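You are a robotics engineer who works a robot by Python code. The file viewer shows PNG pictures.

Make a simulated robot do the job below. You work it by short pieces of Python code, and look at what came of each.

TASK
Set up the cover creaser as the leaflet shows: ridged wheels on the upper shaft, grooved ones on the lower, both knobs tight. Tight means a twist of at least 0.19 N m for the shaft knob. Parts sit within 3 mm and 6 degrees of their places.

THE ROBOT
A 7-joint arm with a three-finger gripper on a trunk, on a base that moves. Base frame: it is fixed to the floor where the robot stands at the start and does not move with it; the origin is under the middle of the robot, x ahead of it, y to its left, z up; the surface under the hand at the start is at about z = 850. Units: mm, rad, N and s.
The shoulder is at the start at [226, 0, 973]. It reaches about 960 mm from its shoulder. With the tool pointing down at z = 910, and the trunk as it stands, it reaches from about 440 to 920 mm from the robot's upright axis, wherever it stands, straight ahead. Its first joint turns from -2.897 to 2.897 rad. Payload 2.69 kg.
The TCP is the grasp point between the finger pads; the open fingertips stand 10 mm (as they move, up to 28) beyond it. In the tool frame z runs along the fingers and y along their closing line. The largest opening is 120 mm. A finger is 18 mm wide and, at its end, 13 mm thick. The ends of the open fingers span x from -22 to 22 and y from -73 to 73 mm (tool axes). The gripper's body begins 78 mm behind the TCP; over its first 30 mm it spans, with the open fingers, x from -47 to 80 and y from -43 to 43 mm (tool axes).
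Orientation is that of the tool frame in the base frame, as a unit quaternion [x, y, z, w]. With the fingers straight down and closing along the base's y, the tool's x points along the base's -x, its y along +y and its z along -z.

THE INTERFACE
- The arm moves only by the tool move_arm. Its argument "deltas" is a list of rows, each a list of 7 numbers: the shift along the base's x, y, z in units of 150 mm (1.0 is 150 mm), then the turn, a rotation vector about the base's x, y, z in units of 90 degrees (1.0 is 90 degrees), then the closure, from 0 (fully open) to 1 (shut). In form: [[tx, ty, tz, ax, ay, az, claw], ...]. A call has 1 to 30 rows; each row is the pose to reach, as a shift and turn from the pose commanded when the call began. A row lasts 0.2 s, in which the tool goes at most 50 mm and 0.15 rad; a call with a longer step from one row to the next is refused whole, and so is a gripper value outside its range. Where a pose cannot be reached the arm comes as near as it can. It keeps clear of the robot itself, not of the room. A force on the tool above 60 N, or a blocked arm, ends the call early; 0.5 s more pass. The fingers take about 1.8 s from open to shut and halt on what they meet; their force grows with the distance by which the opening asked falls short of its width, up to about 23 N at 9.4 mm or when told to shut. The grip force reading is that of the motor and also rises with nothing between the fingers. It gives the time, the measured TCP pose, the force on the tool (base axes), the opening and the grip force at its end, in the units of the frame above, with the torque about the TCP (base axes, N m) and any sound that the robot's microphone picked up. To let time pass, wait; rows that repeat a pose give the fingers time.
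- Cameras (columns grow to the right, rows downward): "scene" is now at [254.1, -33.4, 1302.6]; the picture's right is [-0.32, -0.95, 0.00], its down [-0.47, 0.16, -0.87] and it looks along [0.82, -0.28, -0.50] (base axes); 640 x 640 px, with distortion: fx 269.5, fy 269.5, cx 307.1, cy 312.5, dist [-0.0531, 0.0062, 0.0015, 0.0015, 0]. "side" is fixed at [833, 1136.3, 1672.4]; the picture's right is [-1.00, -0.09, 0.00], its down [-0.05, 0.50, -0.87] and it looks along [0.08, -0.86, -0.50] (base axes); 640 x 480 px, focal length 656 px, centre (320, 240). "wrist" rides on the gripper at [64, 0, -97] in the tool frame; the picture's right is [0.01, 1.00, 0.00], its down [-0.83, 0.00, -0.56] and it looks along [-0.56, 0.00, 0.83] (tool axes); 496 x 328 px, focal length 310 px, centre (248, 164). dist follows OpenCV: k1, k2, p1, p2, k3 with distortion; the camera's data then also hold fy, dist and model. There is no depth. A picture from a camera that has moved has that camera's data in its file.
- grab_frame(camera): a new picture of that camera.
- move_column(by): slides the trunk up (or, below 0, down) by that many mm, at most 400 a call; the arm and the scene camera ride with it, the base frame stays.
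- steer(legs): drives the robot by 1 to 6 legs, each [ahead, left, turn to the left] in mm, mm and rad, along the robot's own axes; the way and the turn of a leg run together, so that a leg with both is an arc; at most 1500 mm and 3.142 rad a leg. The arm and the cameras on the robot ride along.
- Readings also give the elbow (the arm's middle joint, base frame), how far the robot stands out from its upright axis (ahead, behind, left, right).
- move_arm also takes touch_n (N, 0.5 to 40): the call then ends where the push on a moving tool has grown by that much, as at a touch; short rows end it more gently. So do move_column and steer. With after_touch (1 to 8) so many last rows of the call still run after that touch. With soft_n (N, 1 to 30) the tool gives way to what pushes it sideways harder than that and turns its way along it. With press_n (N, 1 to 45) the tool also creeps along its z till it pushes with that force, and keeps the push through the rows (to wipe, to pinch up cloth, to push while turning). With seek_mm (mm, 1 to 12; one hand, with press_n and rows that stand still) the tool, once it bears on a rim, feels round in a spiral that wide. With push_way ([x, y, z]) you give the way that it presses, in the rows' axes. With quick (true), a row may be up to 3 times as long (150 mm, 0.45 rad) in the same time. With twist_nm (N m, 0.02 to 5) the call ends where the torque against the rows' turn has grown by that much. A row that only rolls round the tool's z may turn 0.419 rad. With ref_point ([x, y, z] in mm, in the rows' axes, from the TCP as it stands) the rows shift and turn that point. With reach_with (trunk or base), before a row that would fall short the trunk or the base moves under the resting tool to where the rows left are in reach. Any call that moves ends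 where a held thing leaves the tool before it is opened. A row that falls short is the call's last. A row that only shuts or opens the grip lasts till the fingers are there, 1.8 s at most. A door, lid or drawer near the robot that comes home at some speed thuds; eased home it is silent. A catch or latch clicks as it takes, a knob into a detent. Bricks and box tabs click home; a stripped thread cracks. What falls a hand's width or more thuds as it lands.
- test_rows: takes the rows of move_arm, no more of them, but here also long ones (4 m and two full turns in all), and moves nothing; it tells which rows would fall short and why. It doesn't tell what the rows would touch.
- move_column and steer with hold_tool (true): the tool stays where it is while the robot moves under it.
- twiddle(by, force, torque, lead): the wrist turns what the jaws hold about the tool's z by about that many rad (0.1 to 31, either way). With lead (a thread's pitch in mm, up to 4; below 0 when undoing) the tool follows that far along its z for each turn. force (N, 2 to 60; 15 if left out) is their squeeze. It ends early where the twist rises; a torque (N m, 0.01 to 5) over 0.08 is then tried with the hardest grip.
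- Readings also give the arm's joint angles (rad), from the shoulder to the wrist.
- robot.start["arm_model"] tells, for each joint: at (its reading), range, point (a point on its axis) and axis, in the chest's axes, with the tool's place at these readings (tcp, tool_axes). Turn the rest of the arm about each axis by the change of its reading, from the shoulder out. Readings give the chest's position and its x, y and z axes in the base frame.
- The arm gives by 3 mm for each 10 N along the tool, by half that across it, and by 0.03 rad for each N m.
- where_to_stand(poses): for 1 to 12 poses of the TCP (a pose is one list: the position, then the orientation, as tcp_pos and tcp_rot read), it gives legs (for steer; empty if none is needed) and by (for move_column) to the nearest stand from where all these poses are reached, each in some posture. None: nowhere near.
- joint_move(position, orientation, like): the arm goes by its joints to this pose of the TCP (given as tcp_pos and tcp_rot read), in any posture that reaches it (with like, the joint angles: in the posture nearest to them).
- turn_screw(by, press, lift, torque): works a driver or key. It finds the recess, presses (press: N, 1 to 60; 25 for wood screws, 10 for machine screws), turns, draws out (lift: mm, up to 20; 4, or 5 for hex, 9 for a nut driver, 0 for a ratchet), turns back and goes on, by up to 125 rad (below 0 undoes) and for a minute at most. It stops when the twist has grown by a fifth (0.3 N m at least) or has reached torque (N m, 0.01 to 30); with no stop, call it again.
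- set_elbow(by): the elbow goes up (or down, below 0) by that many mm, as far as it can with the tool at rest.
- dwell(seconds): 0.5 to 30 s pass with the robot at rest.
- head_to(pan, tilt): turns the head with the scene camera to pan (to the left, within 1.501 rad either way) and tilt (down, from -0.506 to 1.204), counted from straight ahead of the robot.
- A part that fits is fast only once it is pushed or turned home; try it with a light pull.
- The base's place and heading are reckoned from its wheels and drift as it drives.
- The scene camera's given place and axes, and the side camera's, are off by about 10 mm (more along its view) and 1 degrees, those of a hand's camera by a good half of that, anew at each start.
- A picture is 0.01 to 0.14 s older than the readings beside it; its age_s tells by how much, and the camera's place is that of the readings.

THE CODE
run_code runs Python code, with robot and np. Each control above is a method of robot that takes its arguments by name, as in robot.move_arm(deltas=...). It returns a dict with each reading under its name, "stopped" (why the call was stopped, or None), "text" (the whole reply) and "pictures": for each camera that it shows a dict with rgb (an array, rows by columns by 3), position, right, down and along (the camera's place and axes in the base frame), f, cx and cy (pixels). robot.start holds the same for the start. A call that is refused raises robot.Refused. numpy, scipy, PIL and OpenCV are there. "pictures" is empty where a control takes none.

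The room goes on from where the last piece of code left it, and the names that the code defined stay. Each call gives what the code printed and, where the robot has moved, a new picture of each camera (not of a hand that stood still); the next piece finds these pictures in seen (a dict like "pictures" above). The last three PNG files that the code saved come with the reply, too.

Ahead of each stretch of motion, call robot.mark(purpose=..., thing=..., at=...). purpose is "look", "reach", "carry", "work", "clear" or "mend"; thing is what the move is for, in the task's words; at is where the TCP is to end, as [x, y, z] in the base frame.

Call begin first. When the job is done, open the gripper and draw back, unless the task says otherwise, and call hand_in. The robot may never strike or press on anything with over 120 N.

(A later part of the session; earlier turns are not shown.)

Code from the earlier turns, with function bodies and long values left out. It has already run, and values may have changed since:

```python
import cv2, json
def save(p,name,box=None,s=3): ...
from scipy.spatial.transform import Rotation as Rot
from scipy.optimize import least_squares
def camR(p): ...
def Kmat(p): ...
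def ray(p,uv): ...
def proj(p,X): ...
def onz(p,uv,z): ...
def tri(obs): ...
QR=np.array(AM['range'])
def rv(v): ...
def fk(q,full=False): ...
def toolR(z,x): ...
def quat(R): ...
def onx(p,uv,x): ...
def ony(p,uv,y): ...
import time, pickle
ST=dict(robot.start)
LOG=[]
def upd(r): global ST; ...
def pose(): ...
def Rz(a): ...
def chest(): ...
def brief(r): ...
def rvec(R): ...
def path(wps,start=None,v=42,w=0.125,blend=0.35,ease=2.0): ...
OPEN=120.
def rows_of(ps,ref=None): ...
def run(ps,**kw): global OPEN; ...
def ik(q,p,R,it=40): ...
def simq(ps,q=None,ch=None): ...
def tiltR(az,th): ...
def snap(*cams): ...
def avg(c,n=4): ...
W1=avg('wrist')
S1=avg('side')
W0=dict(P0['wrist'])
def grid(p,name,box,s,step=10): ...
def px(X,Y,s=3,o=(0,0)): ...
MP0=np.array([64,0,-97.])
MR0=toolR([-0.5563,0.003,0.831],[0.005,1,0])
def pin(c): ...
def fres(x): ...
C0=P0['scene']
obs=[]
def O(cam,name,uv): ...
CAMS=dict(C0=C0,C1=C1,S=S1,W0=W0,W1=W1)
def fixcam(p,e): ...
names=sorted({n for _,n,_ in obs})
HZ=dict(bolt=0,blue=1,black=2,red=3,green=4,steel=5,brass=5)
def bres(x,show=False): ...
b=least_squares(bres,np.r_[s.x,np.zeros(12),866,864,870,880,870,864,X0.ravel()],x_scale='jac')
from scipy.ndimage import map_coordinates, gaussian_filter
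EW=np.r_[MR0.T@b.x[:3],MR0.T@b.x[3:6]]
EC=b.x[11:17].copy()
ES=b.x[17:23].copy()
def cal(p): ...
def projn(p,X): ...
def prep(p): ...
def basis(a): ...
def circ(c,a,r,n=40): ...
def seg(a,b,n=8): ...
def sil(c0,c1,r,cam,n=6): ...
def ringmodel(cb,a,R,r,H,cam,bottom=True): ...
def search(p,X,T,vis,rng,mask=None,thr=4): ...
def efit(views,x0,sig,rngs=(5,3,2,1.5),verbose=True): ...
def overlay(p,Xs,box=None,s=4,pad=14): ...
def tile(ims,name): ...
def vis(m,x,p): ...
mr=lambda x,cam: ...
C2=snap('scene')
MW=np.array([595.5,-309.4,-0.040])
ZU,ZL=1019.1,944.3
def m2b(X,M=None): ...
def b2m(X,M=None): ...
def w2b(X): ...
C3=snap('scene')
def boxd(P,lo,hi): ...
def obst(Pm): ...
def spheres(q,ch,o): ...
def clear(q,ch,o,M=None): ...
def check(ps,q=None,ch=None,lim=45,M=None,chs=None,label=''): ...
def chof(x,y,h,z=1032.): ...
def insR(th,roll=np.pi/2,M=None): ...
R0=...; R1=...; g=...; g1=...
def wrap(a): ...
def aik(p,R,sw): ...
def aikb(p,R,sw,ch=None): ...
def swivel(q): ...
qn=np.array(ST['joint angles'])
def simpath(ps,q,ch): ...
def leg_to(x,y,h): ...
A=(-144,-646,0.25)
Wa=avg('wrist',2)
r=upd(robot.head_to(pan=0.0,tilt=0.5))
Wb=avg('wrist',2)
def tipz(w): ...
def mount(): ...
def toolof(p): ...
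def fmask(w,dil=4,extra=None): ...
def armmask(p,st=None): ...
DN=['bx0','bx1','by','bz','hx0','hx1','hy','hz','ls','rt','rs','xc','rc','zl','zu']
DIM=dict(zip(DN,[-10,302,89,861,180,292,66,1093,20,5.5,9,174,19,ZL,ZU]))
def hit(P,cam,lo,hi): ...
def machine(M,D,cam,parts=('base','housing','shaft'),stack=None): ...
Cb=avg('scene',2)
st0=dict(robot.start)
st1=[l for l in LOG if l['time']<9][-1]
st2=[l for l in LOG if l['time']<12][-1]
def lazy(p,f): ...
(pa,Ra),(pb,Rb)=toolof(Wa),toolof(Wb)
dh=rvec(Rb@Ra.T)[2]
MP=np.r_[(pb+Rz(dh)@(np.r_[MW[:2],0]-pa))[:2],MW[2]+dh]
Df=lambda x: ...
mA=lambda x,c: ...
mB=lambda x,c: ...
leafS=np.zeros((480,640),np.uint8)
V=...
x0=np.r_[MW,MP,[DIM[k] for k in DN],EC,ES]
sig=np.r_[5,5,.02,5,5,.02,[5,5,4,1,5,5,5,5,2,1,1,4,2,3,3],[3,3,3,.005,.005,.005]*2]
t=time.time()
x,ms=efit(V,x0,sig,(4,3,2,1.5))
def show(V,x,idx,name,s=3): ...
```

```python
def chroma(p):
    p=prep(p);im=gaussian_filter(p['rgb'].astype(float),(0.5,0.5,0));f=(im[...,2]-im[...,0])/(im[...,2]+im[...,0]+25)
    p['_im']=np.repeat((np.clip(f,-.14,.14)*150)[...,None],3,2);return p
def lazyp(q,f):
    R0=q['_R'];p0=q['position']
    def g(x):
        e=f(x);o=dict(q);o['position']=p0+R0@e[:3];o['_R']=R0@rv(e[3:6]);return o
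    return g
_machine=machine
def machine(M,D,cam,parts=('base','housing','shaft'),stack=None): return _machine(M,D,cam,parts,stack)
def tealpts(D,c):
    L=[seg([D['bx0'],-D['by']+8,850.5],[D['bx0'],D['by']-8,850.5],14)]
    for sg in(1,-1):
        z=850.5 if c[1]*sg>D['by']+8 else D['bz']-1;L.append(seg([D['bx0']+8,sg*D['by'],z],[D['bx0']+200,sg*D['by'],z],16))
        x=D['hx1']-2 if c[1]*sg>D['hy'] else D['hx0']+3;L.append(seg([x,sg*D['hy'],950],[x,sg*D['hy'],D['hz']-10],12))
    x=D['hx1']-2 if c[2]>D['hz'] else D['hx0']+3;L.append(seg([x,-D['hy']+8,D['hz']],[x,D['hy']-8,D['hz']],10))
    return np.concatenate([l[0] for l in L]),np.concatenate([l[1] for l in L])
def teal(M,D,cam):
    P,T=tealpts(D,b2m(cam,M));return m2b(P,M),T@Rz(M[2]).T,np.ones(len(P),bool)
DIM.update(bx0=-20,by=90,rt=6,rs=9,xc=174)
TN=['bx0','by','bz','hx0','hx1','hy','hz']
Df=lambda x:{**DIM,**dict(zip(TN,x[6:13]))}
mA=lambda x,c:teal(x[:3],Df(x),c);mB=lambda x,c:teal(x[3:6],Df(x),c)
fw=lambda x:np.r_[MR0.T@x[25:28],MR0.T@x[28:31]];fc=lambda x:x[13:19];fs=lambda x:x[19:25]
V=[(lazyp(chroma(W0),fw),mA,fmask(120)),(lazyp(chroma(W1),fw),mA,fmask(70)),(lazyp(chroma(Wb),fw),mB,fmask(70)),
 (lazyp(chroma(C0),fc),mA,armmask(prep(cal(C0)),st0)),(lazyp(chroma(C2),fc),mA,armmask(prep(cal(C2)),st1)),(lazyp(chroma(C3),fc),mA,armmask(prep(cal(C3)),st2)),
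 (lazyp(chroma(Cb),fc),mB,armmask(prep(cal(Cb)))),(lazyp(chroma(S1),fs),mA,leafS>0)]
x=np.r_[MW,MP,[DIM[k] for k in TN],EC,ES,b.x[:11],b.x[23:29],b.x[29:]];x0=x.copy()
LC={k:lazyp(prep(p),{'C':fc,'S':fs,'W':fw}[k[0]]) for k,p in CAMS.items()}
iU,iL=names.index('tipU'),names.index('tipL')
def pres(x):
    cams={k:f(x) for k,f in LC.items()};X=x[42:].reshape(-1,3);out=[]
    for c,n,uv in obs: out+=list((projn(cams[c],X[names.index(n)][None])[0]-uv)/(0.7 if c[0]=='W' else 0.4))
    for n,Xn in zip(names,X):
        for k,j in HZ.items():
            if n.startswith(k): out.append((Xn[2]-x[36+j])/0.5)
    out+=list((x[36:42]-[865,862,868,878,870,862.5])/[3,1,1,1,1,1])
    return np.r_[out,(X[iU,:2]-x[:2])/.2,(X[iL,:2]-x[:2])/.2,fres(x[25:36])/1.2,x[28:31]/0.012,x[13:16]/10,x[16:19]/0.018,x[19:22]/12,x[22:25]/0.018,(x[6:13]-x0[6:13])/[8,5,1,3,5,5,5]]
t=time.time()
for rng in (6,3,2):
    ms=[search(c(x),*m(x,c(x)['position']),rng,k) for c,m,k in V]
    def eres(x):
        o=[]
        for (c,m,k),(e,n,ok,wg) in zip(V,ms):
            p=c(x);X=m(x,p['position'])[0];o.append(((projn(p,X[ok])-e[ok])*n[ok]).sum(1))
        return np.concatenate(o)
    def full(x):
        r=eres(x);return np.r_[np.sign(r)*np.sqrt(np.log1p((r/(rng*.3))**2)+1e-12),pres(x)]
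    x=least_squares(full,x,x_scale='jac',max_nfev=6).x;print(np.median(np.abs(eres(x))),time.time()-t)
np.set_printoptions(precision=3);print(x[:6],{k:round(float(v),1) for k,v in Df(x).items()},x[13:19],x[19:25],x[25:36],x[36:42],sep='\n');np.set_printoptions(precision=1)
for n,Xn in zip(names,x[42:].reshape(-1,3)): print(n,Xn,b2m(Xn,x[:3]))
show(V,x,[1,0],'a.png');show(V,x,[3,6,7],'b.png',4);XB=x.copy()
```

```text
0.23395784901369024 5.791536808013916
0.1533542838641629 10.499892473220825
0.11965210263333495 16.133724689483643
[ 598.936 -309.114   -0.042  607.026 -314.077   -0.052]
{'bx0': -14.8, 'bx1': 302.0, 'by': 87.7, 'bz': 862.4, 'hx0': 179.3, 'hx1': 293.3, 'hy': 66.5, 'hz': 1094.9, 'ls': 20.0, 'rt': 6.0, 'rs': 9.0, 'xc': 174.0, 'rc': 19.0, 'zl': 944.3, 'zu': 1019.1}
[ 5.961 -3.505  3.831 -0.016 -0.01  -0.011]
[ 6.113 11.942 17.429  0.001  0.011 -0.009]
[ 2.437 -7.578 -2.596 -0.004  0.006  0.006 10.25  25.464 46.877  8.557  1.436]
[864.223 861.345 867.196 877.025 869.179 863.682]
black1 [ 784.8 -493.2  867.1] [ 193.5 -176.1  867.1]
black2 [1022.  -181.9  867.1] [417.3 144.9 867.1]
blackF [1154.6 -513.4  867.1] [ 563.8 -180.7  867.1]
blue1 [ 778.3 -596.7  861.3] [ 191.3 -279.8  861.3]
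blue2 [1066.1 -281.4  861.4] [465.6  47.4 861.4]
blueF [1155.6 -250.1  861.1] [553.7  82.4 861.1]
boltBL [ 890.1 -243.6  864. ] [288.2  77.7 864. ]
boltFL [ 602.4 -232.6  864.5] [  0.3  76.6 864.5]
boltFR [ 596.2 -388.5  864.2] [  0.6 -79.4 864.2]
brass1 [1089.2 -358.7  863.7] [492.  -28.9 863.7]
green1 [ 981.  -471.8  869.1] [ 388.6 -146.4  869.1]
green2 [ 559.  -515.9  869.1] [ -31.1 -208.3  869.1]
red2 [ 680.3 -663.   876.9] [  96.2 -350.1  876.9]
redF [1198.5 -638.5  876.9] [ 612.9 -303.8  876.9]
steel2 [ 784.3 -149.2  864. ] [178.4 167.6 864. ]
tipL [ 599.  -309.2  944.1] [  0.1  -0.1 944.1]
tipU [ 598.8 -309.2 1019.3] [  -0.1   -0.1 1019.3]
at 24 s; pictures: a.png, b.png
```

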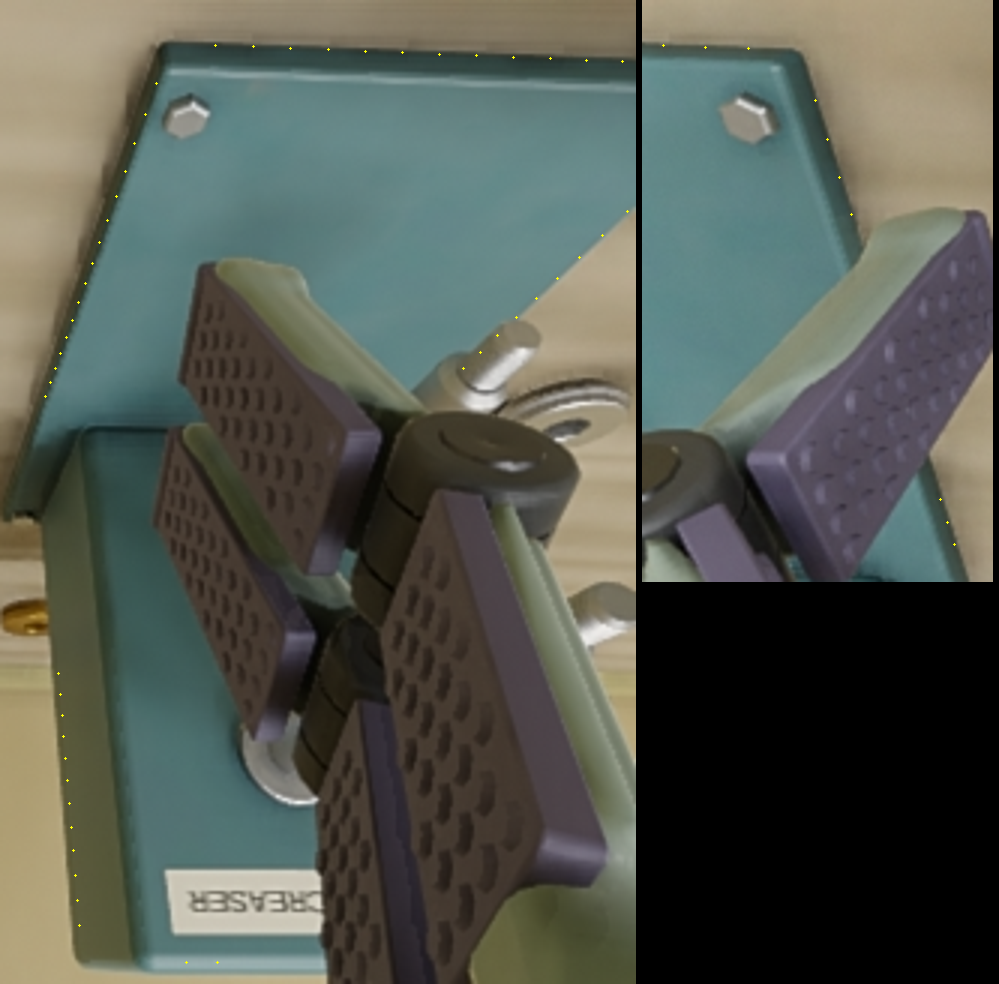

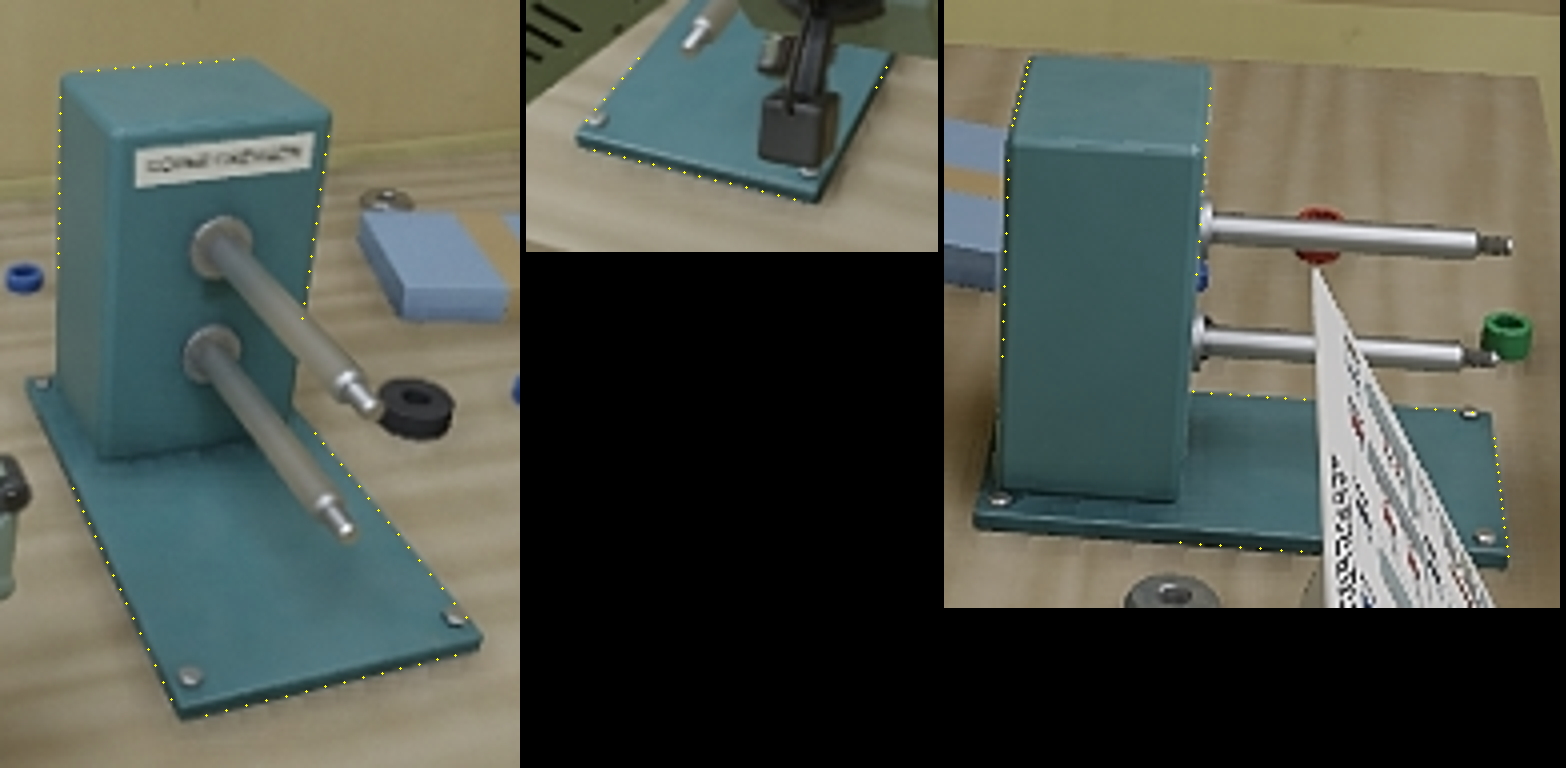

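```python
x=XB;MW=x[:3].copy();MP=x[3:6].copy();DIM=Df(x);EC=x[13:19].copy();ES=x[19:25].copy();EW=fw(x);ZL,ZU=944.1,1019.3;DIM.update(zl=ZL,zu=ZU)
PM={n:b2m(X,MW) for n,X in zip(names,x[42:].reshape(-1,3))}
s1=prep(cal(S1))
for n,uv in dict(steelF=(275,165.5),blue3=(255.3,282),brass2=(199.2,290.3),knobA=(161,324.7),plate=(194.5,377),black3=(262.3,397.3),knobB=(336.8,421)).items():
    PM[n]=b2m(onz(s1,uv,dict(ste=863,blu=862,bra=863,kno=872,pla=858,bla=868)[n[:3]]),MW);print(n,PM[n])
ZT=849.7
RING=dict(blue=(16.5,9.7,12),black=(26,9.5,18),red=(16.5,9.7,28),green=(16.5,9.7,20),steel=(24.5,9.7,13),brass=(26,9.7,13))
def kind(n): return [k for k in RING if n.startswith(k)][0]
def gpose(B,az,th,D,clr,xa):
    R=tiltR(az,th);return np.r_[B[:2],ZT+clr+(22-xa)*np.sin(abs(th))]-R@[xa,0,tipz(D)],R
def findring(n,w,free=False,rngs=(14,7,3,1.5),guess=None):
    R,r,H=RING[kind(n)];p=prep(cal(w));B=m2b(PM[n]) if guess is None else guess
    m=lambda x,cam:ringmodel(np.array([x[0],x[1],x[5]]),[0,0,1],x[2],x[3],x[4],cam)
    k=fmask(w['width'],2)
    # coarse search
    best=None;im=p['_im'];G=np.sqrt(sum(cv2.Sobel(im[...,c],cv2.CV_64F,1,0)**2+cv2.Sobel(im[...,c],cv2.CV_64F,0,1)**2 for c in range(3)));G=gaussian_filter(np.minimum(G,150)*(~k),1.2)
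    X,_,v=m([B[0],B[1],R,r,H,ZT],p['position']);X=X[v]
    for dx in np.arange(-24,24.1,1.):
        for dy in np.arange(-24,24.1,1.):
            uv=projn(p,X+[dx,dy,0]);sc=map_coordinates(G,[uv[:,1],uv[:,0]],order=1).mean()
            if best is None or sc>best[0]: best=(sc,dx,dy)
    x,_=efit([(p,m,k)],[B[0]+best[1],B[1]+best[2],R,r,H,ZT],[5,5,.5,.5,.7,.3] if not free else [5,5,2,2,2,.3],(2.5,1.5,1.2))
    np.set_printoptions(precision=2);print(n,'at',x,'shift',x[:2]-B[:2]);return np.r_[x[:2],ZT],overlay(p,[vis(m,x,p)],s=4,pad=40)
th=np.radians(8);gp,gR=gpose(m2b(PM['blue1']),-0.03,th,33,1.5,0.7)
ps=path([([690,-570,1000],tiltR(-.03,np.radians(15)),62),(gp-55*gR[:,2],gR,58)]);check(ps)
robot.mark(purpose="reach",thing="blue spacer",at=gp.tolist())
r=run(ps);w=avg('wrist',2);WV=[w]
B,im=findring('blue1',w,True);tile([im],'a.png')
```

```text
steelF [ 532.4 -351.   863. ]
blue3 [454.3 278.  862. ]
brass2 [564.8 328.7 863. ]
knobA [599.2 467.3 872. ]
plate [496.5 587.8 858. ]
black3 [364.2 630.8 868. ]
knobB [232.9 670.8 872. ]
 n 10 err 0.0 q [-0.21  1.68  1.33  0.92  1.69  1.71  2.69] margin [1.79 0.47 1.24 0.41 1.17 0.25 0.31] maxstep 0.18 elbow [ 416. -469. 1079.] {}
stop: None | t 27.4 tcp [771.3, -603.9, 936.3] F [-0.2, -0.5, -0.3] T [0.02, 0.01, -0.02] w 58.2 ff 0.1
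   q [-0.209, 1.719, 1.412, 0.918, 1.609, 1.663, 2.693] elbow [412.5, -466.8, 1089.2] base [-143.0, -644.8, 0.234] chest z 1032.3
    ["joints allow a turn about the tool's z of: [0.175, -5.76]"]
noise 1.2336182468372658
  fit n 90 med|r| 0.14 inl 0.98
blue1 at [ 783.85 -606.1    16.86   10.15   12.26  849.7 ] shift [ 0.34 -2.64]
at 27 s; pictures: scene, wrist, side, a.png
```

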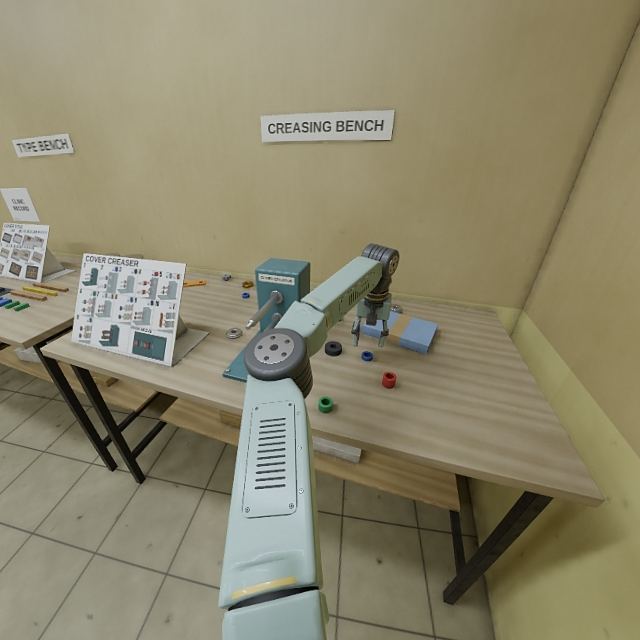

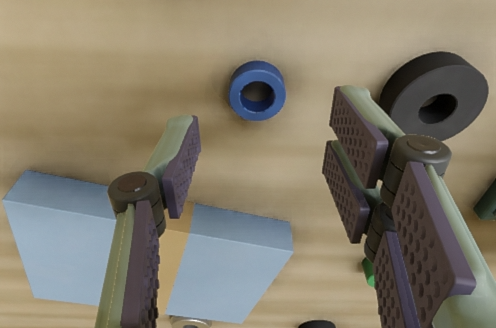

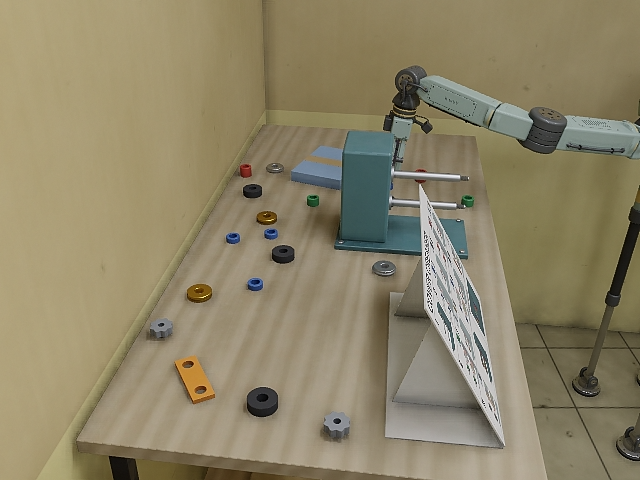

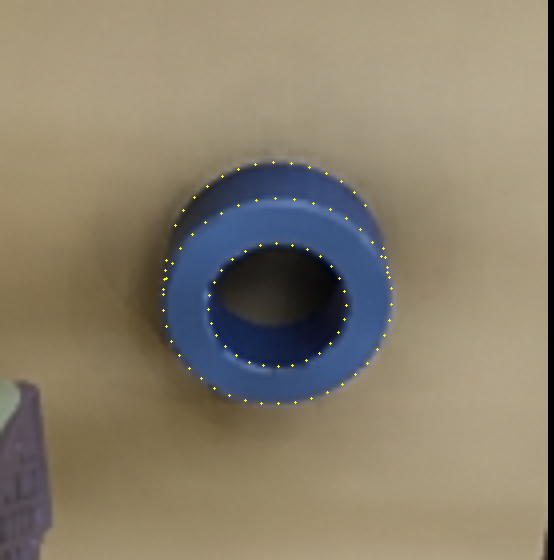

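```python
def move(wps,ref=None,v=42,w=0.125,ease=2.0,chk=False,**kw):
    global OPEN
    ref=ref or pose();ps=path(wps,start=(ref[0],ref[1],OPEN),v=v,w=w,ease=ease)
    if chk: check(ps)
    assert len(ps)<=30,len(ps)
    r=upd(robot.move_arm(deltas=rows_of(ps,ref),**kw));OPEN=max(0,ps[-1][2]);brief(r);return r
def grip(o):
    global OPEN
    r=upd(robot.move_arm(deltas=[[0,0,0,0,0,0,float(np.clip(1-o/120,0,1))]]));OPEN=o;brief(r);return r
RING['blue']=(16.9,10.1,12.2);RING['red']=(16.9,10.1,28);RING['green']=(16.9,10.1,20)
print(toolof(w)[0],pose()[0],rvec(toolof(w)[1]@pose()[1].T)*1000)
gp,gR=gpose(B,-0.03,th,34,1.5,0.7)
r=move([(gp,gR,50)],ref=toolof(w),v=15,touch_n=4)
w2=avg('wrist',2);WV.append(w2);print(toolof(w2)[0],gp,rvec(toolof(w2)[1]@gR.T)*1000)
B2,im=findring('blue1',w2,True,guess=B);tile([im],'a.png');save(w2,'b.png',None,3)
```

```text
[ 772.41 -603.9   936.35] [ 771.3 -603.9  936.3] [-0.7  -0.14 -0.68]
stop: None | t 30.2 tcp [780.4, -605.0, 881.6] F [0.0, -0.2, -0.2] T [0.01, 0.0, -0.01] w 50.3 ff 0.1
   q [-0.206, 1.648, 1.452, 0.929, 1.642, 1.587, 2.686] elbow [415.0, -467.6, 1064.7] base [-143.0, -644.8, 0.234] chest z 1032.3
    ["joints allow a turn about the tool's z of: [0.175, -5.76]"]
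noise 4.265747642534792
[ 780.02 -606.62  882.03] [ 780.65 -606.    881.99] [-0.56  0.26 -0.84]
  fit n 88 med|r| 0.20 inl 0.91
blue1 at [ 784.12 -606.23   16.96   10.21   12.38  849.7 ] shift [ 0.27 -0.13]
at 30 s; pictures: scene, wrist, side, a.png, b.png
```

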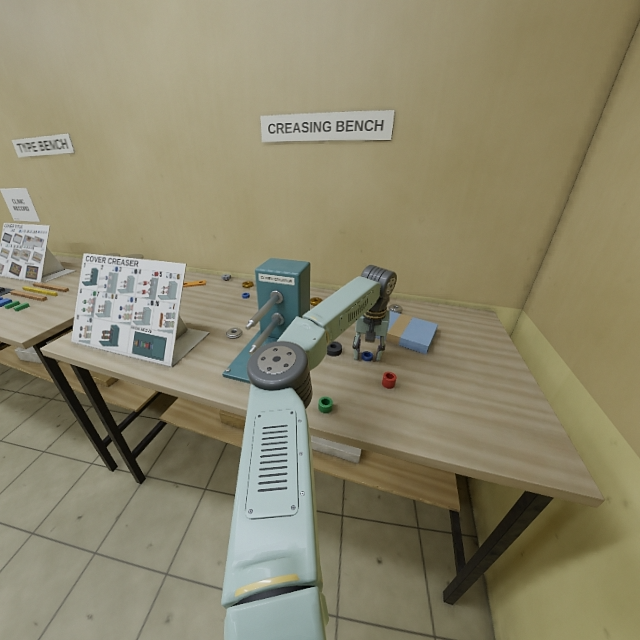

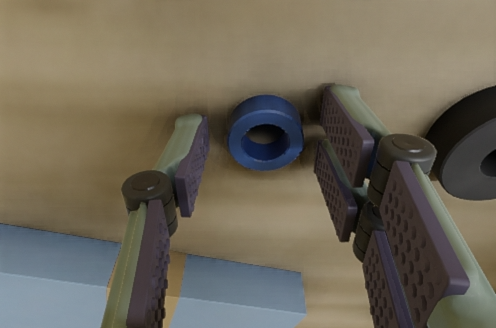

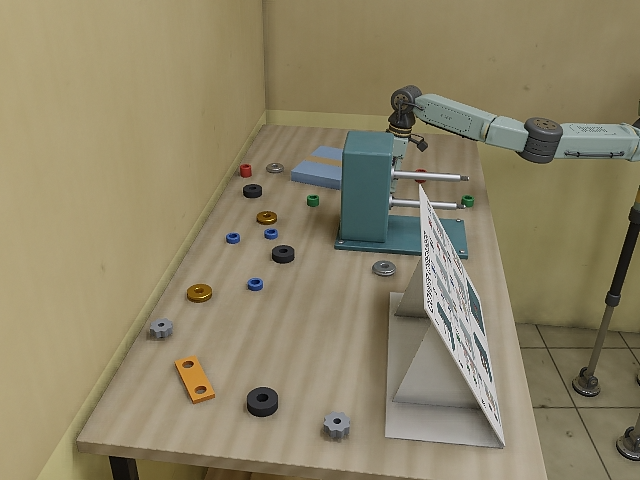

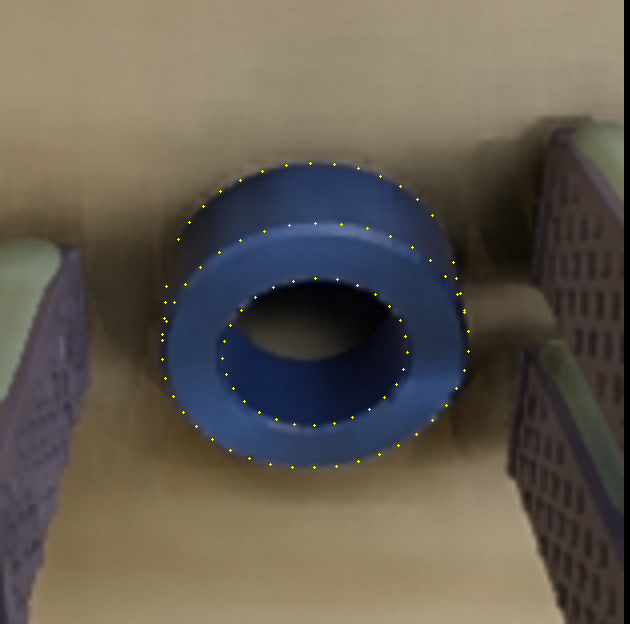

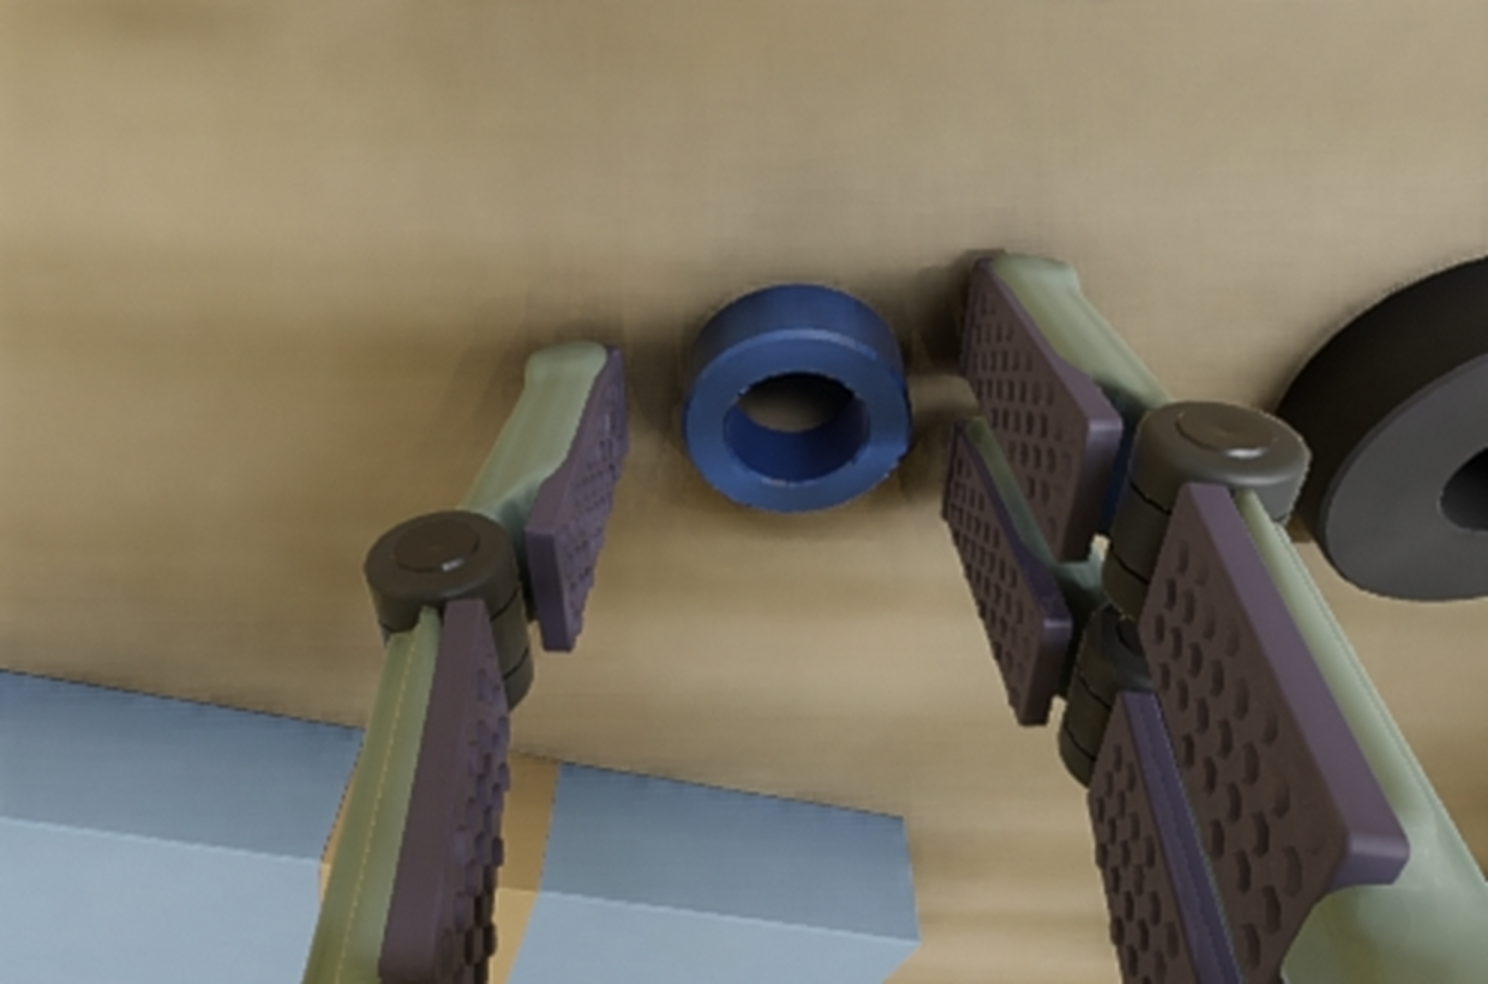

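```python
def look(c='wrist'):
    snap(c);return avg2(c)
def avg2(c):
    a=snap(c);b_=snap(c);b_['rgb']=((a['rgb'].astype(float)+b_['rgb'])/2).astype(np.uint8);return b_
def inhand(kd,w,c0,th,free=0.03):
    """ring front-face centre and axis (toward the hand) in the tool frame"""
    R,r,H=RING[kd];p=prep(cal(w));tp,tR=toolof(w)
    ax=lambda x:rv([x[3],x[4],0])@np.array([-np.sin(th),0,-np.cos(th)])
    m=lambda x,cam:ringmodel(tp+tR@x[:3],tR@ax(x),R,r,H,cam)
    x,_=efit([(p,m,fmask(w['width'],2))],np.r_[c0,0,0],[2,2,.7,free,free],(4,2.5,1.5,1.2))
    np.set_printoptions(precision=3);print('in hand',x[:3],'d',x[:3]-c0,'tilt',np.degrees(x[3:]));return x[:3],ax(x),overlay(p,[vis(m,x,p)],s=4,pad=40)
def jcheck(q1,n=16,q=None,ch=None,o=None,label='joint'):
    q=np.array(ST['joint angles']) if q is None else q;ch=ch or chest();best={};tr=[]
    for t in np.linspace(0,1,n):
        qq=q+(q1-q)*t;p,R=fk(qq);tip=ch[0]+ch[1]@(p+R@[0,0,25]);tr.append(tip)
        cl=clear(qq,ch,ST['width'] if o is None else o)+[(d[0]-30,k,'tip') for k,d in obst(b2m(tip[None])).items()]
        for d,k,nm in cl:
            if d<best.get((k,nm),(45,))[0]: best[(k,nm)]=(round(float(d)),round(float(t),2))
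    np.set_printoptions(precision=2);print(label,q,'->',q1,best);print('  ',[tuple(int(v) for v in a) for a in b2m(tr)[::2]])
def posture(p,R,sw,near,ch=None):
    c=aikb(p,R,np.radians(sw),ch);return min(c,key=lambda q:np.abs(q-near).sum())
robot.mark(purpose="reach",thing="blue spacer",at=gp.tolist())
r=grip(0)
tp,tR=toolof(w2);c0=tR.T@(B2-tp);print(c0)
robot.mark(purpose="carry",thing="blue spacer",at=m2b([-70,0,ZL]).tolist())
p,R=pose();r=move([(p+[-25,0,70],R,0)])
w3=look();HC,HA,im=inhand('blue',w3,c0*[1,0,1],th);tile([im],'a.png')
QI=np.array([-1.65,1.85,1.95,2.3,1.0,-.6,2.1])
R0=insR(th);p0=m2b([-45,0,ZL])-R0@HC
for sw in (60,70): 
    q1=posture(p0,R0,sw,QI);jcheck(q1)
```

```text
stop: None | t 30.9 tcp [780.5, -604.9, 881.5] F [0.0, 0.0, 0.7] T [-0.03, 0.01, 0.01] w 33.0 ff 22.5
   q [-0.208, 1.648, 1.452, 0.929, 1.642, 1.587, 2.686] elbow [415.0, -467.6, 1064.7] base [-143.0, -644.8, 0.234] chest z 1032.3
    ['mean force: [-0.26, -0.16, -0.29]', "joints allow a turn about the tool's z of: [0.175, -5.76]"]
[ 0.45  0.53 32.59]
stop: None | t 32.3 tcp [756.9, -605.4, 951.9] F [0.5, -0.6, -0.3] T [-0.02, 0.01, -0.01] w 33.0 ff 23.3
   q [-0.251, 1.733, 1.379, 1.007, 1.6, 1.696, 2.642] elbow [407.7, -453.5, 1094.2] base [-143.0, -644.8, 0.234] chest z 1030.3
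    ["joints allow a turn about the tool's z of: [0.349, -5.585]"]
  fit n 72 med|r| 0.20 inl 0.92
in hand [ 0.434  0.276 32.521] d [-0.013  0.276 -0.064] tilt [-0.061 -0.153]
joint [-0.25  1.73  1.38  1.01  1.6   1.7   2.64] -> [-1.65  1.93  2.03  2.33  0.86 -0.72  2.18] {('table', 'tip'): (35, 0.47), ('shaftU', 'wrist'): (36, 0.53), ('shaftU', 'flange'): (41, 0.6), ('baseplate', 'knuckle'): (35, 0.73), ('shaftL', 'palm'): (34, 0.73), ('baseplate', 'tip'): (35, 0.73), ('shaftU', 'box'): (43, 0.73), ('shaftL', 'box'): (35, 0.8), ('shaftL', 'knuckle'): (29, 0.87), ('shaftL', 'tip'): (-6, 0.93)}
   [(167, -285, 926), (192, -257, 922), (197, -232, 919), (183, -206, 915), (154, -176, 915), (113, -138, 920), (59, -89, 929), (-10, -31, 940)]
joint [-0.25  1.73  1.38  1.01  1.6   1.7   2.64] -> [-1.71  1.78  1.94  2.33  0.79 -0.61  2.36] {('table', 'tip'): (24, 0.4), ('shaftU', 'wrist'): (24, 0.53), ('shaftU', 'flange'): (35, 0.6), ('baseplate', 'knuckle'): (32, 0.73), ('shaftL', 'palm'): (34, 0.67), ('baseplate', 'tip'): (32, 0.73), ('shaftU', 'box'): (45, 0.73), ('shaftL', 'box'): (32, 0.73), ('shaftL', 'knuckle'): (30, 0.87), ('shaftL', 'tip'): (-6, 0.93)}
   [(167, -285, 926), (187, -255, 915), (187, -228, 907), (172, -202, 903), (143, -172, 906), (103, -134, 916), (52, -86, 929), (-12, -30, 940)]
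at 32 s; pictures: scene, wrist, side, a.png
```

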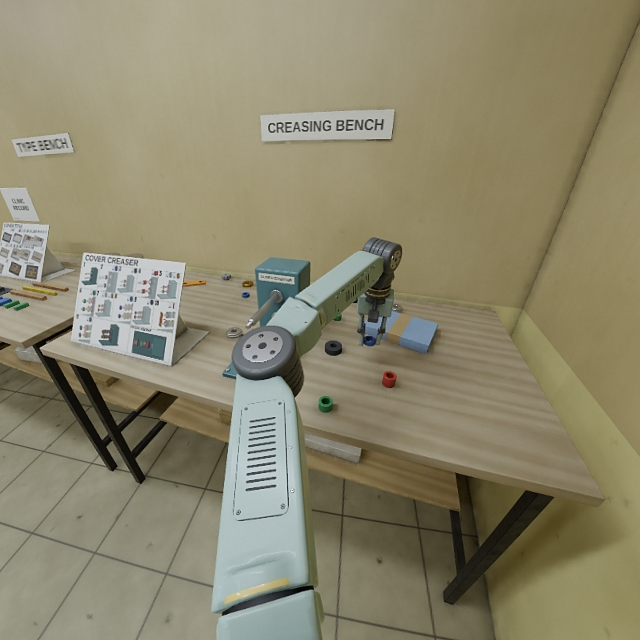

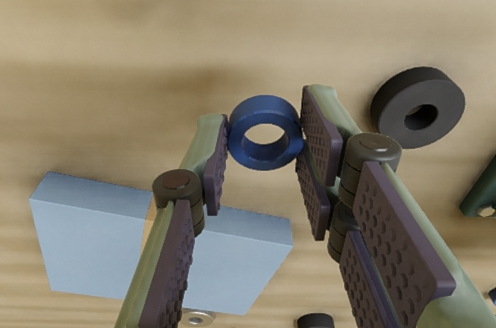

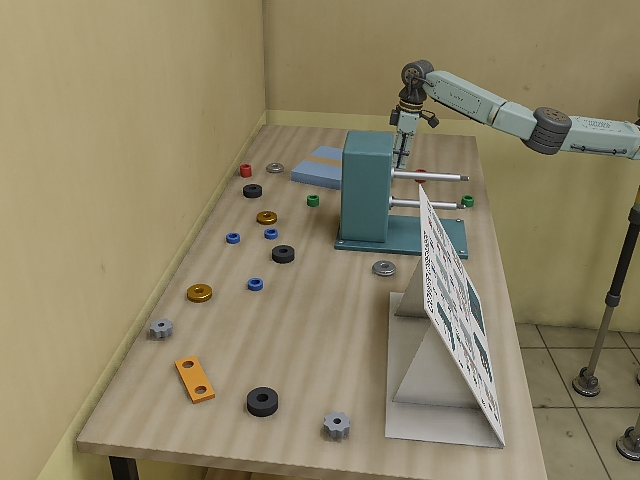

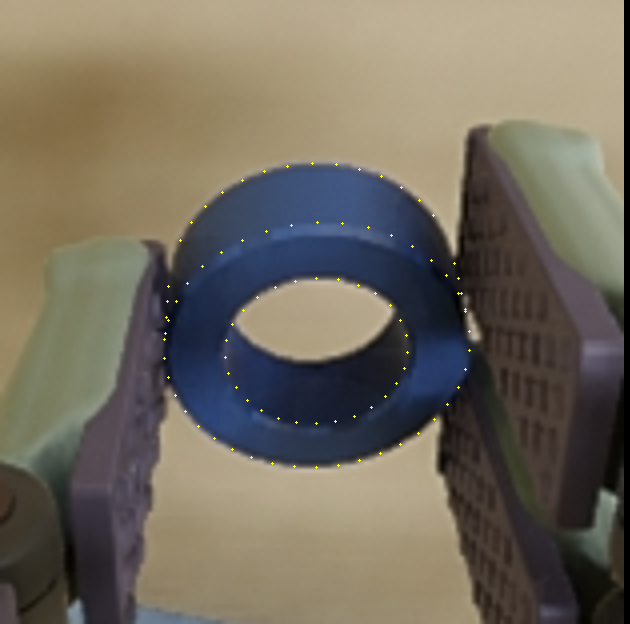

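```python
p,R=pose();p0=m2b([-55,0,ZL])-R0@HC;q1=posture(p0,R0,62,QI)
for via,u in (([60,-260,965],.25),([0,-240,975],.35),([-30,-200,975],.45)):
    Rv=rv(u*rvec(R0@R.T))@R;ps=path([(m2b(via),Rv,0)]);q=check(ps,label='via');print('sw',np.degrees(swivel(q)));jcheck(q1,q=q)
# all Cartesian
for via,u in (([0,-220,975],.35),([0,-220,975],.7),([-60,-120,975],.9)):
    Rv=rv(u*rvec(R0@R.T))@R;ps=path([(m2b(via),Rv,0),(p0,R0,0)]);q=check(ps,label='cart');print('sw',np.degrees(swivel(q)))
```

```text
via n 7 err 0.0 q [-0.78  1.57  1.21  1.83  1.66  1.43  2.04] margin [2.08 0.44 1.2  0.74 1.2  0.32 0.39] maxstep 0.19 elbow [ 294. -302. 1044.] {}
sw 102.78801408542003
joint [-0.78  1.57  1.21  1.83  1.66  1.43  2.04] -> [-1.69  1.9   2.01  2.35  0.88 -0.69  2.2 ] {('shaftL', 'tip'): (16, 0.93)}
   [(71, -264, 943), (69, -273, 933), (62, -274, 927), (53, -263, 926), (43, -236, 931), (30, -190, 937), (8, -125, 943), (-32, -44, 945)]
via n 8 err 0.1 q [-1.01  1.48  1.15  2.11  1.71  1.36  1.85] margin [1.86 0.44 1.2  0.45 1.15 0.32 0.4 ] maxstep 0.21 elbow [ 224. -261. 1012.] {}
sw 106.98188144830284
joint [-1.01  1.48  1.15  2.11  1.71  1.36  1.85] -> [-1.69  1.9   2.01  2.35  0.88 -0.69  2.2 ] {('shaftL', 'tip'): (22, 0.93)}
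   [(14, -245, 955), (11, -269, 944), (6, -282, 938), (3, -278, 938), (3, -254, 943), (2, -207, 948), (-7, -137, 950), (-37, -48, 947)]
via n 10 err 0.1 q [-1.2   1.35  1.14  2.25  1.79  1.28  1.79] margin [1.66 0.44 1.2  0.31 1.07 0.32 0.39] maxstep 0.20 elbow [ 158. -245.  966.] {}
sw 113.01978455056359
joint [-1.2   1.35  1.14  2.25  1.79  1.28  1.79] -> [-1.69  1.9   2.01  2.35  0.88 -0.69  2.2 ] {('shaftL', 'tip'): (24, 1.0)}
   [(-12, -205, 958), (-14, -241, 951), (-17, -263, 949), (-18, -266, 950), (-15, -247, 954), (-13, -203, 957), (-17, -136, 955), (-40, -48, 949)]
cart n 19 err 0.1 q [-1.86  0.48  1.36  2.35  2.23  0.78  1.74] margin [1.01 0.44 1.2  0.2  0.63 0.32 0.39] maxstep 0.21 elbow [  21. -424.  714.] {}
sw 152.27991913186435
cart n 20 err 0.0 q [-1.91  0.69  1.49  2.35  2.31  0.62  1.53] margin [0.95 0.44 1.07 0.12 0.44 0.33 0.38] maxstep 0.16 elbow [ -19. -379.  753.] {}
sw 139.3312255886329
cart n 20 err 0.1 q [-1.9   0.62  1.46  2.35  2.28  0.67  1.6 ] margin [0.96 0.44 1.11 0.06 0.4  0.33 0.39] maxstep 0.16 elbow [  -8. -393.  740.] {}
sw 143.30694997657457
at 32 s; pictures: none, as the robot has not moved
```

```python
def jmove(p,R,q1):
    r=upd(robot.joint_move(position=[float(v) for v in p],orientation=quat(R),like=[float(v) for v in q1]));brief(r);return r
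Rv=rv(.25*rvec(R0@R.T))@R
r=move([(m2b([40,-255,980]),Rv,0)]);jcheck(q1)
r=jmove(p0,R0,q1)
w4=look();c4=look('scene');s4=look('side');print(toolof(w4)[0],p0,rvec(toolof(w4)[1]@R0.T)*1000)
HC,HA,im=inhand('blue',w4,HC,th)
p=prep(cal(w4));X,T,v=machine(MP,DIM,p['position']);tile([overlay(p,[X[v]],box=(0,0,496,328),s=3)],'a.png')
```

```text
stop: None | t 34.2 tcp [632.5, -570.6, 979.0] F [-0.4, -0.6, -1.6] T [-0.01, -0.02, 0.01] w 33.0 ff 23.0
   q [-0.826, 1.59, 1.176, 1.881, 1.62, 1.461, 2.019] elbow [282.6, -289.2, 1050.0] base [-143.0, -644.8, 0.234] chest z 1030.3
    ["joints allow a turn about the tool's z of: [0.873, -5.061]"]
joint [-0.83  1.59  1.18  1.88  1.62  1.46  2.02] -> [-1.69  1.9   2.01  2.35  0.88 -0.69  2.2 ] {('shaftL', 'tip'): (17, 0.93)}
   [(49, -261, 958), (49, -272, 945), (45, -276, 936), (39, -266, 933), (33, -240, 935), (24, -194, 941), (5, -127, 945), (-33, -45, 946)]
stop: None | t 37.6 tcp [519.5, -313.1, 944.6] F [0.4, -0.5, -1.0] T [0.01, 0.04, -0.01] w 33.0 ff 23.1
   q [-1.695, 1.888, 2.016, 2.358, 0.874, -0.698, 2.218] elbow [-14.0, -254.3, 1129.8] base [-143.0, -644.8, 0.234] chest z 1030.9
[ 519.7  -312.68  945.34] [ 519.67 -313.62  944.38] [ 0.93 -4.12  3.21]
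  fit n 70 med|r| 0.17 inl 0.87
in hand [ 0.38   0.379 32.902] d [-0.054  0.103  0.381] tilt [-0.776 -0.143]
at 38 s; pictures: scene, wrist, side, a.png
```

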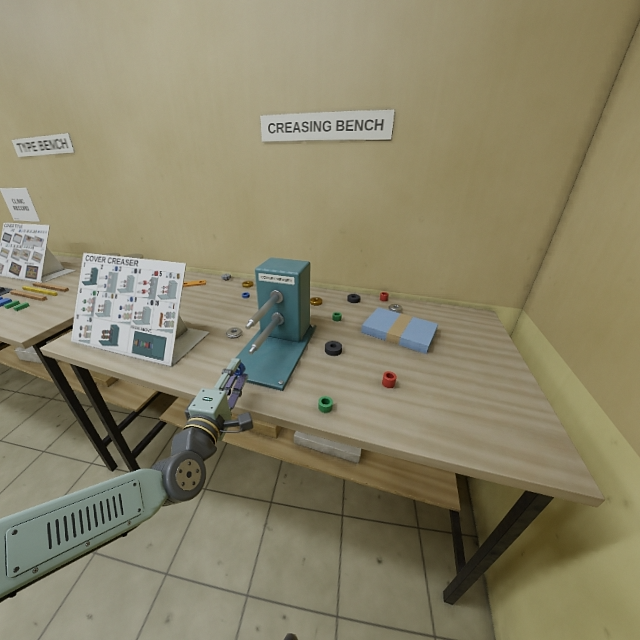

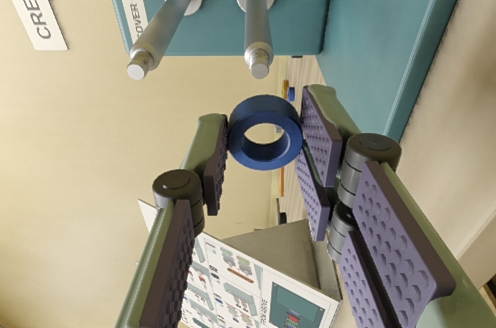

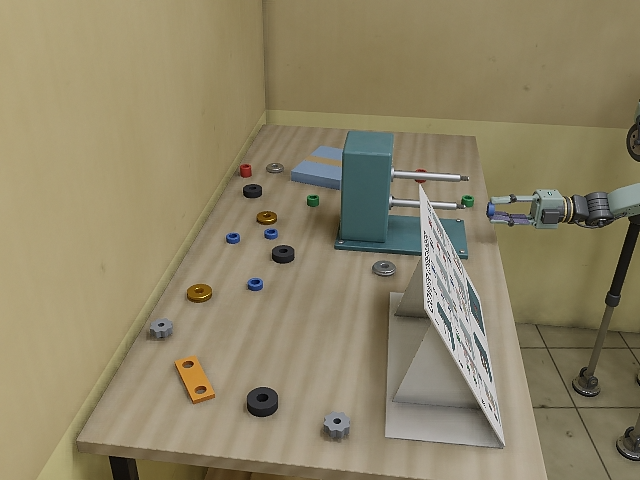

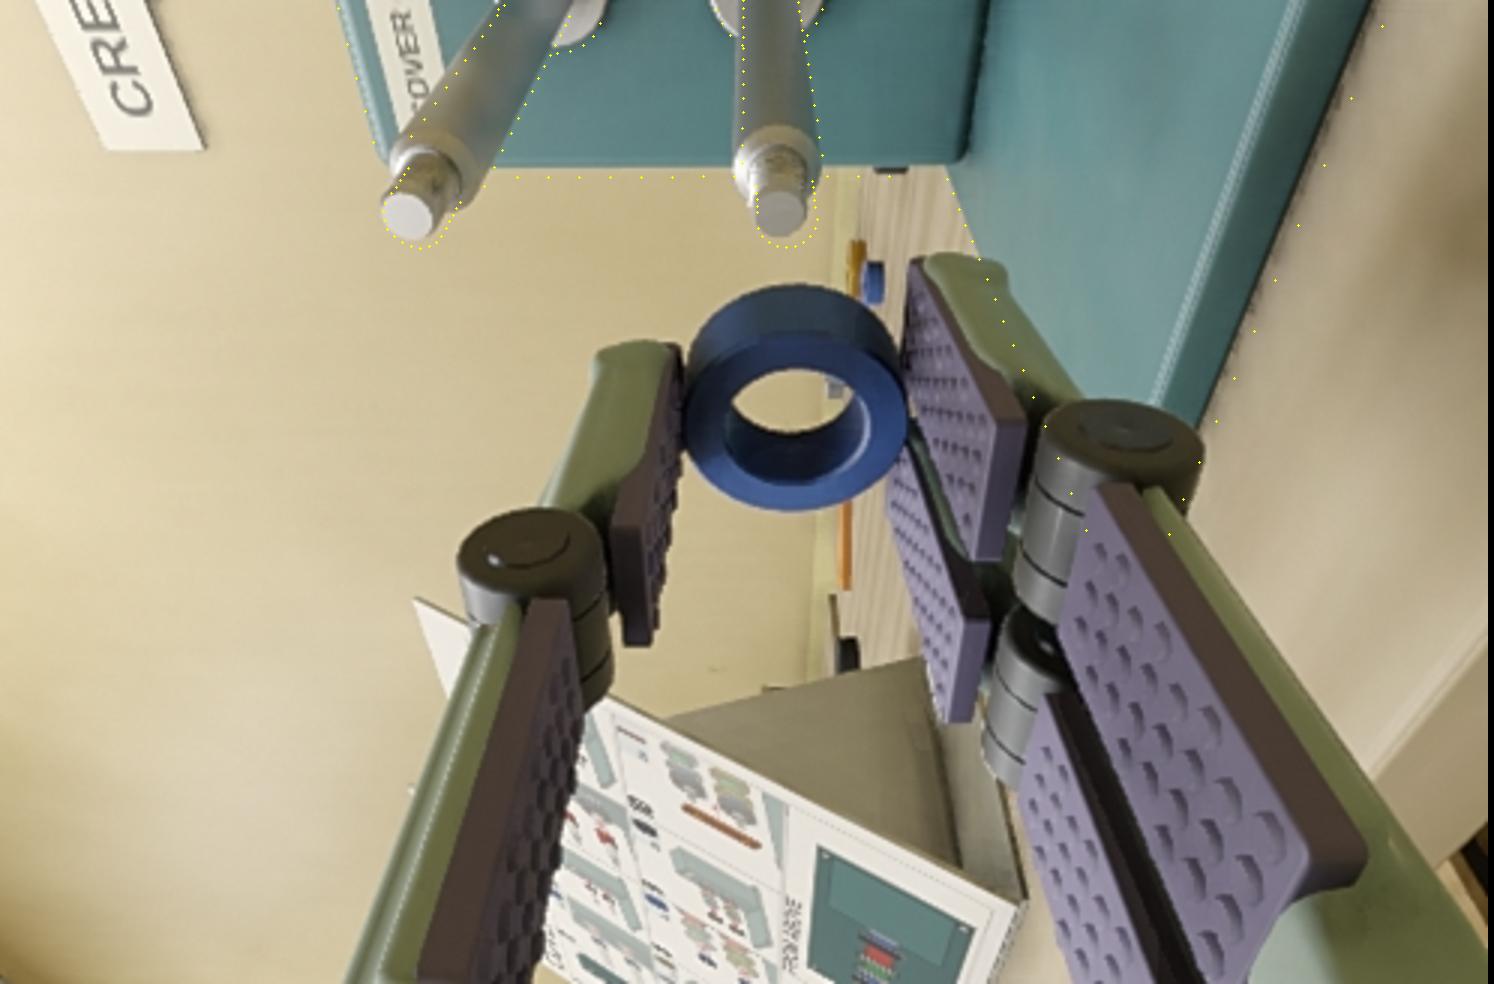

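```python
def shaftm(M,D,cam,tip=True,stack=None):
    X,T,v=_machine(M,D,cam,('shaft',),stack);return X,T,v
xo=XB.copy();nx=len(xo)
# extra unknowns: rt, rs, rc, xc, ls, blue xy (new frame), pose noise of w4
x=np.r_[xo,5.5,9,19,173,20,B2[:2],np.zeros(6)];x0=x.copy()
def D2(x): 
    X=x[42:nx].reshape(-1,3);return {**DIM,**dict(zip(TN,x[6:13])),**dict(zip(['rt','rs','rc','xc','ls'],x[nx:nx+5])),'zl':X[iL,2],'zu':X[iU,2]}
mB=lambda x,c:teal(x[3:6],D2(x),c);mA=lambda x,c:teal(x[:3],D2(x),c)
fw4=lambda x:fw(x)+x[nx+7:nx+13]
ringP=lambda HC,HA,kd:np.r_[circ(HC,HA,RING[kd][0],16)[0],circ(HC+HA*RING[kd][2],HA,RING[kd][0],16)[0]]
k4=fmask(33,4,ringP(HC,HA,'blue'))
V=[(c,(mB if i in(2,6) else mA),k) for i,(c,m,k) in enumerate(V[:8])]
mring=lambda x,c:ringmodel(np.r_[x[nx+5:nx+7],x[37]-12.2],[0,0,1],16.95,10.2,12.2,c)
V+=[(lazyp(chroma(w4),fw4),mB,k4),(lazyp(chroma(c4),fc),mB,armmask(prep(cal(c4)))),(lazyp(prep(WV[0]),fw),mring,fmask(58,2)),(lazyp(prep(WV[1]),fw),mring,fmask(50,2))]
L4=lazyp(prep(w4),fw4);Lc4=lazyp(prep(c4),fc)
def pres2(x):
    D=D2(x);p=L4(x);o=[(projn(p,m2b([[0,0,D['zu']],[0,0,D['zl']]],x[3:6]))-[px(407.5,215.5),px(780,213)]).ravel()/.25]
    return np.r_[pres(x[:nx]),np.concatenate(o),(x[nx:nx+5]-x0[nx:nx+5])/[1,1,2,3,2],x[nx+7:nx+10]/.4,x[nx+10:nx+13]/.001]
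def bundle(x,V,pr,rngs):
    for rng in rngs:
        ms=[search(c(x),*m(x,c(x)['position']),rng,k) for c,m,k in V]
        def eres(x):
            o=[]
            for (c,m,k),(e,n,ok,wg) in zip(V,ms):
                p=c(x);X=m(x,p['position'])[0];o.append(((projn(p,X[ok])-e[ok])*n[ok]).sum(1))
            return o
        def full(x):
            r=np.concatenate(eres(x));return np.r_[np.sign(r)*np.sqrt(np.log1p((r/(rng*.3))**2)+1e-12),pr(x)]
        x=least_squares(full,x,x_scale='jac',max_nfev=5).x;print([round(float(np.median(np.abs(e))),2) if len(e) else None for e in eres(x)])
    return x
x=bundle(x,V,pres2,(7,4))
V+=[(L4,lambda x,c:shaftm(x[3:6],D2(x),c),k4)]
x=bundle(x,V,pres2,(2,1.5))
np.set_printoptions(precision=3);print(x[:6],{k:round(float(v),1) for k,v in D2(x).items()},x[13:19],x[19:25],x[25:36],x[36:42],x[nx+5:],sep='\n');XC=x.copy()
p=L4(x);tile([overlay(p,[vis(V[-1][1],x,p),vis(mB,x,p)],box=(90,0,470,180),s=4)],'a.png')
```

```text
[0.28, 0.39, 0.41, 0.3, 0.19, 0.16, 0.32, 0.24, 0.36, 0.15, 0.31, 0.39]
[0.28, 0.24, 0.24, 0.22, 0.17, 0.18, 0.26, 0.2, 0.26, 0.16, 0.21, 0.28]
[0.16, 0.15, 0.12, 0.14, 0.16, 0.15, 0.17, 0.12, 0.26, 0.13, 0.2, 0.25, 0.32]
[0.13, 0.14, 0.11, 0.12, 0.13, 0.14, 0.13, 0.13, 0.2, 0.14, 0.18, 0.26, 0.29]
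[ 599.298 -309.19    -0.042  607.582 -314.039   -0.053]
{'bx0': -14.1, 'bx1': 302.0, 'by': 87.5, 'bz': 863.1, 'hx0': 179.3, 'hx1': 293.5, 'hy': 66.1, 'hz': 1095.4, 'ls': 20.0, 'rt': 5.3, 'rs': 9.7, 'xc': 175.9, 'rc': 19.7, 'zl': 944.3, 'zu': 1019.4}
[ 5.153 -3.616  3.695 -0.015 -0.009 -0.011]
[ 8.149 13.735 16.     0.002  0.009 -0.007]
[ 2.751 -7.317 -2.311 -0.003  0.003  0.007 10.162 25.304 46.743  8.559  1.42 ]
[864.546 862.054 867.834 877.689 869.618 863.946]
[ 784.225 -606.106    0.923    0.471   -0.165   -0.001    0.       0.001]
at 38 s; pictures: a.png
```

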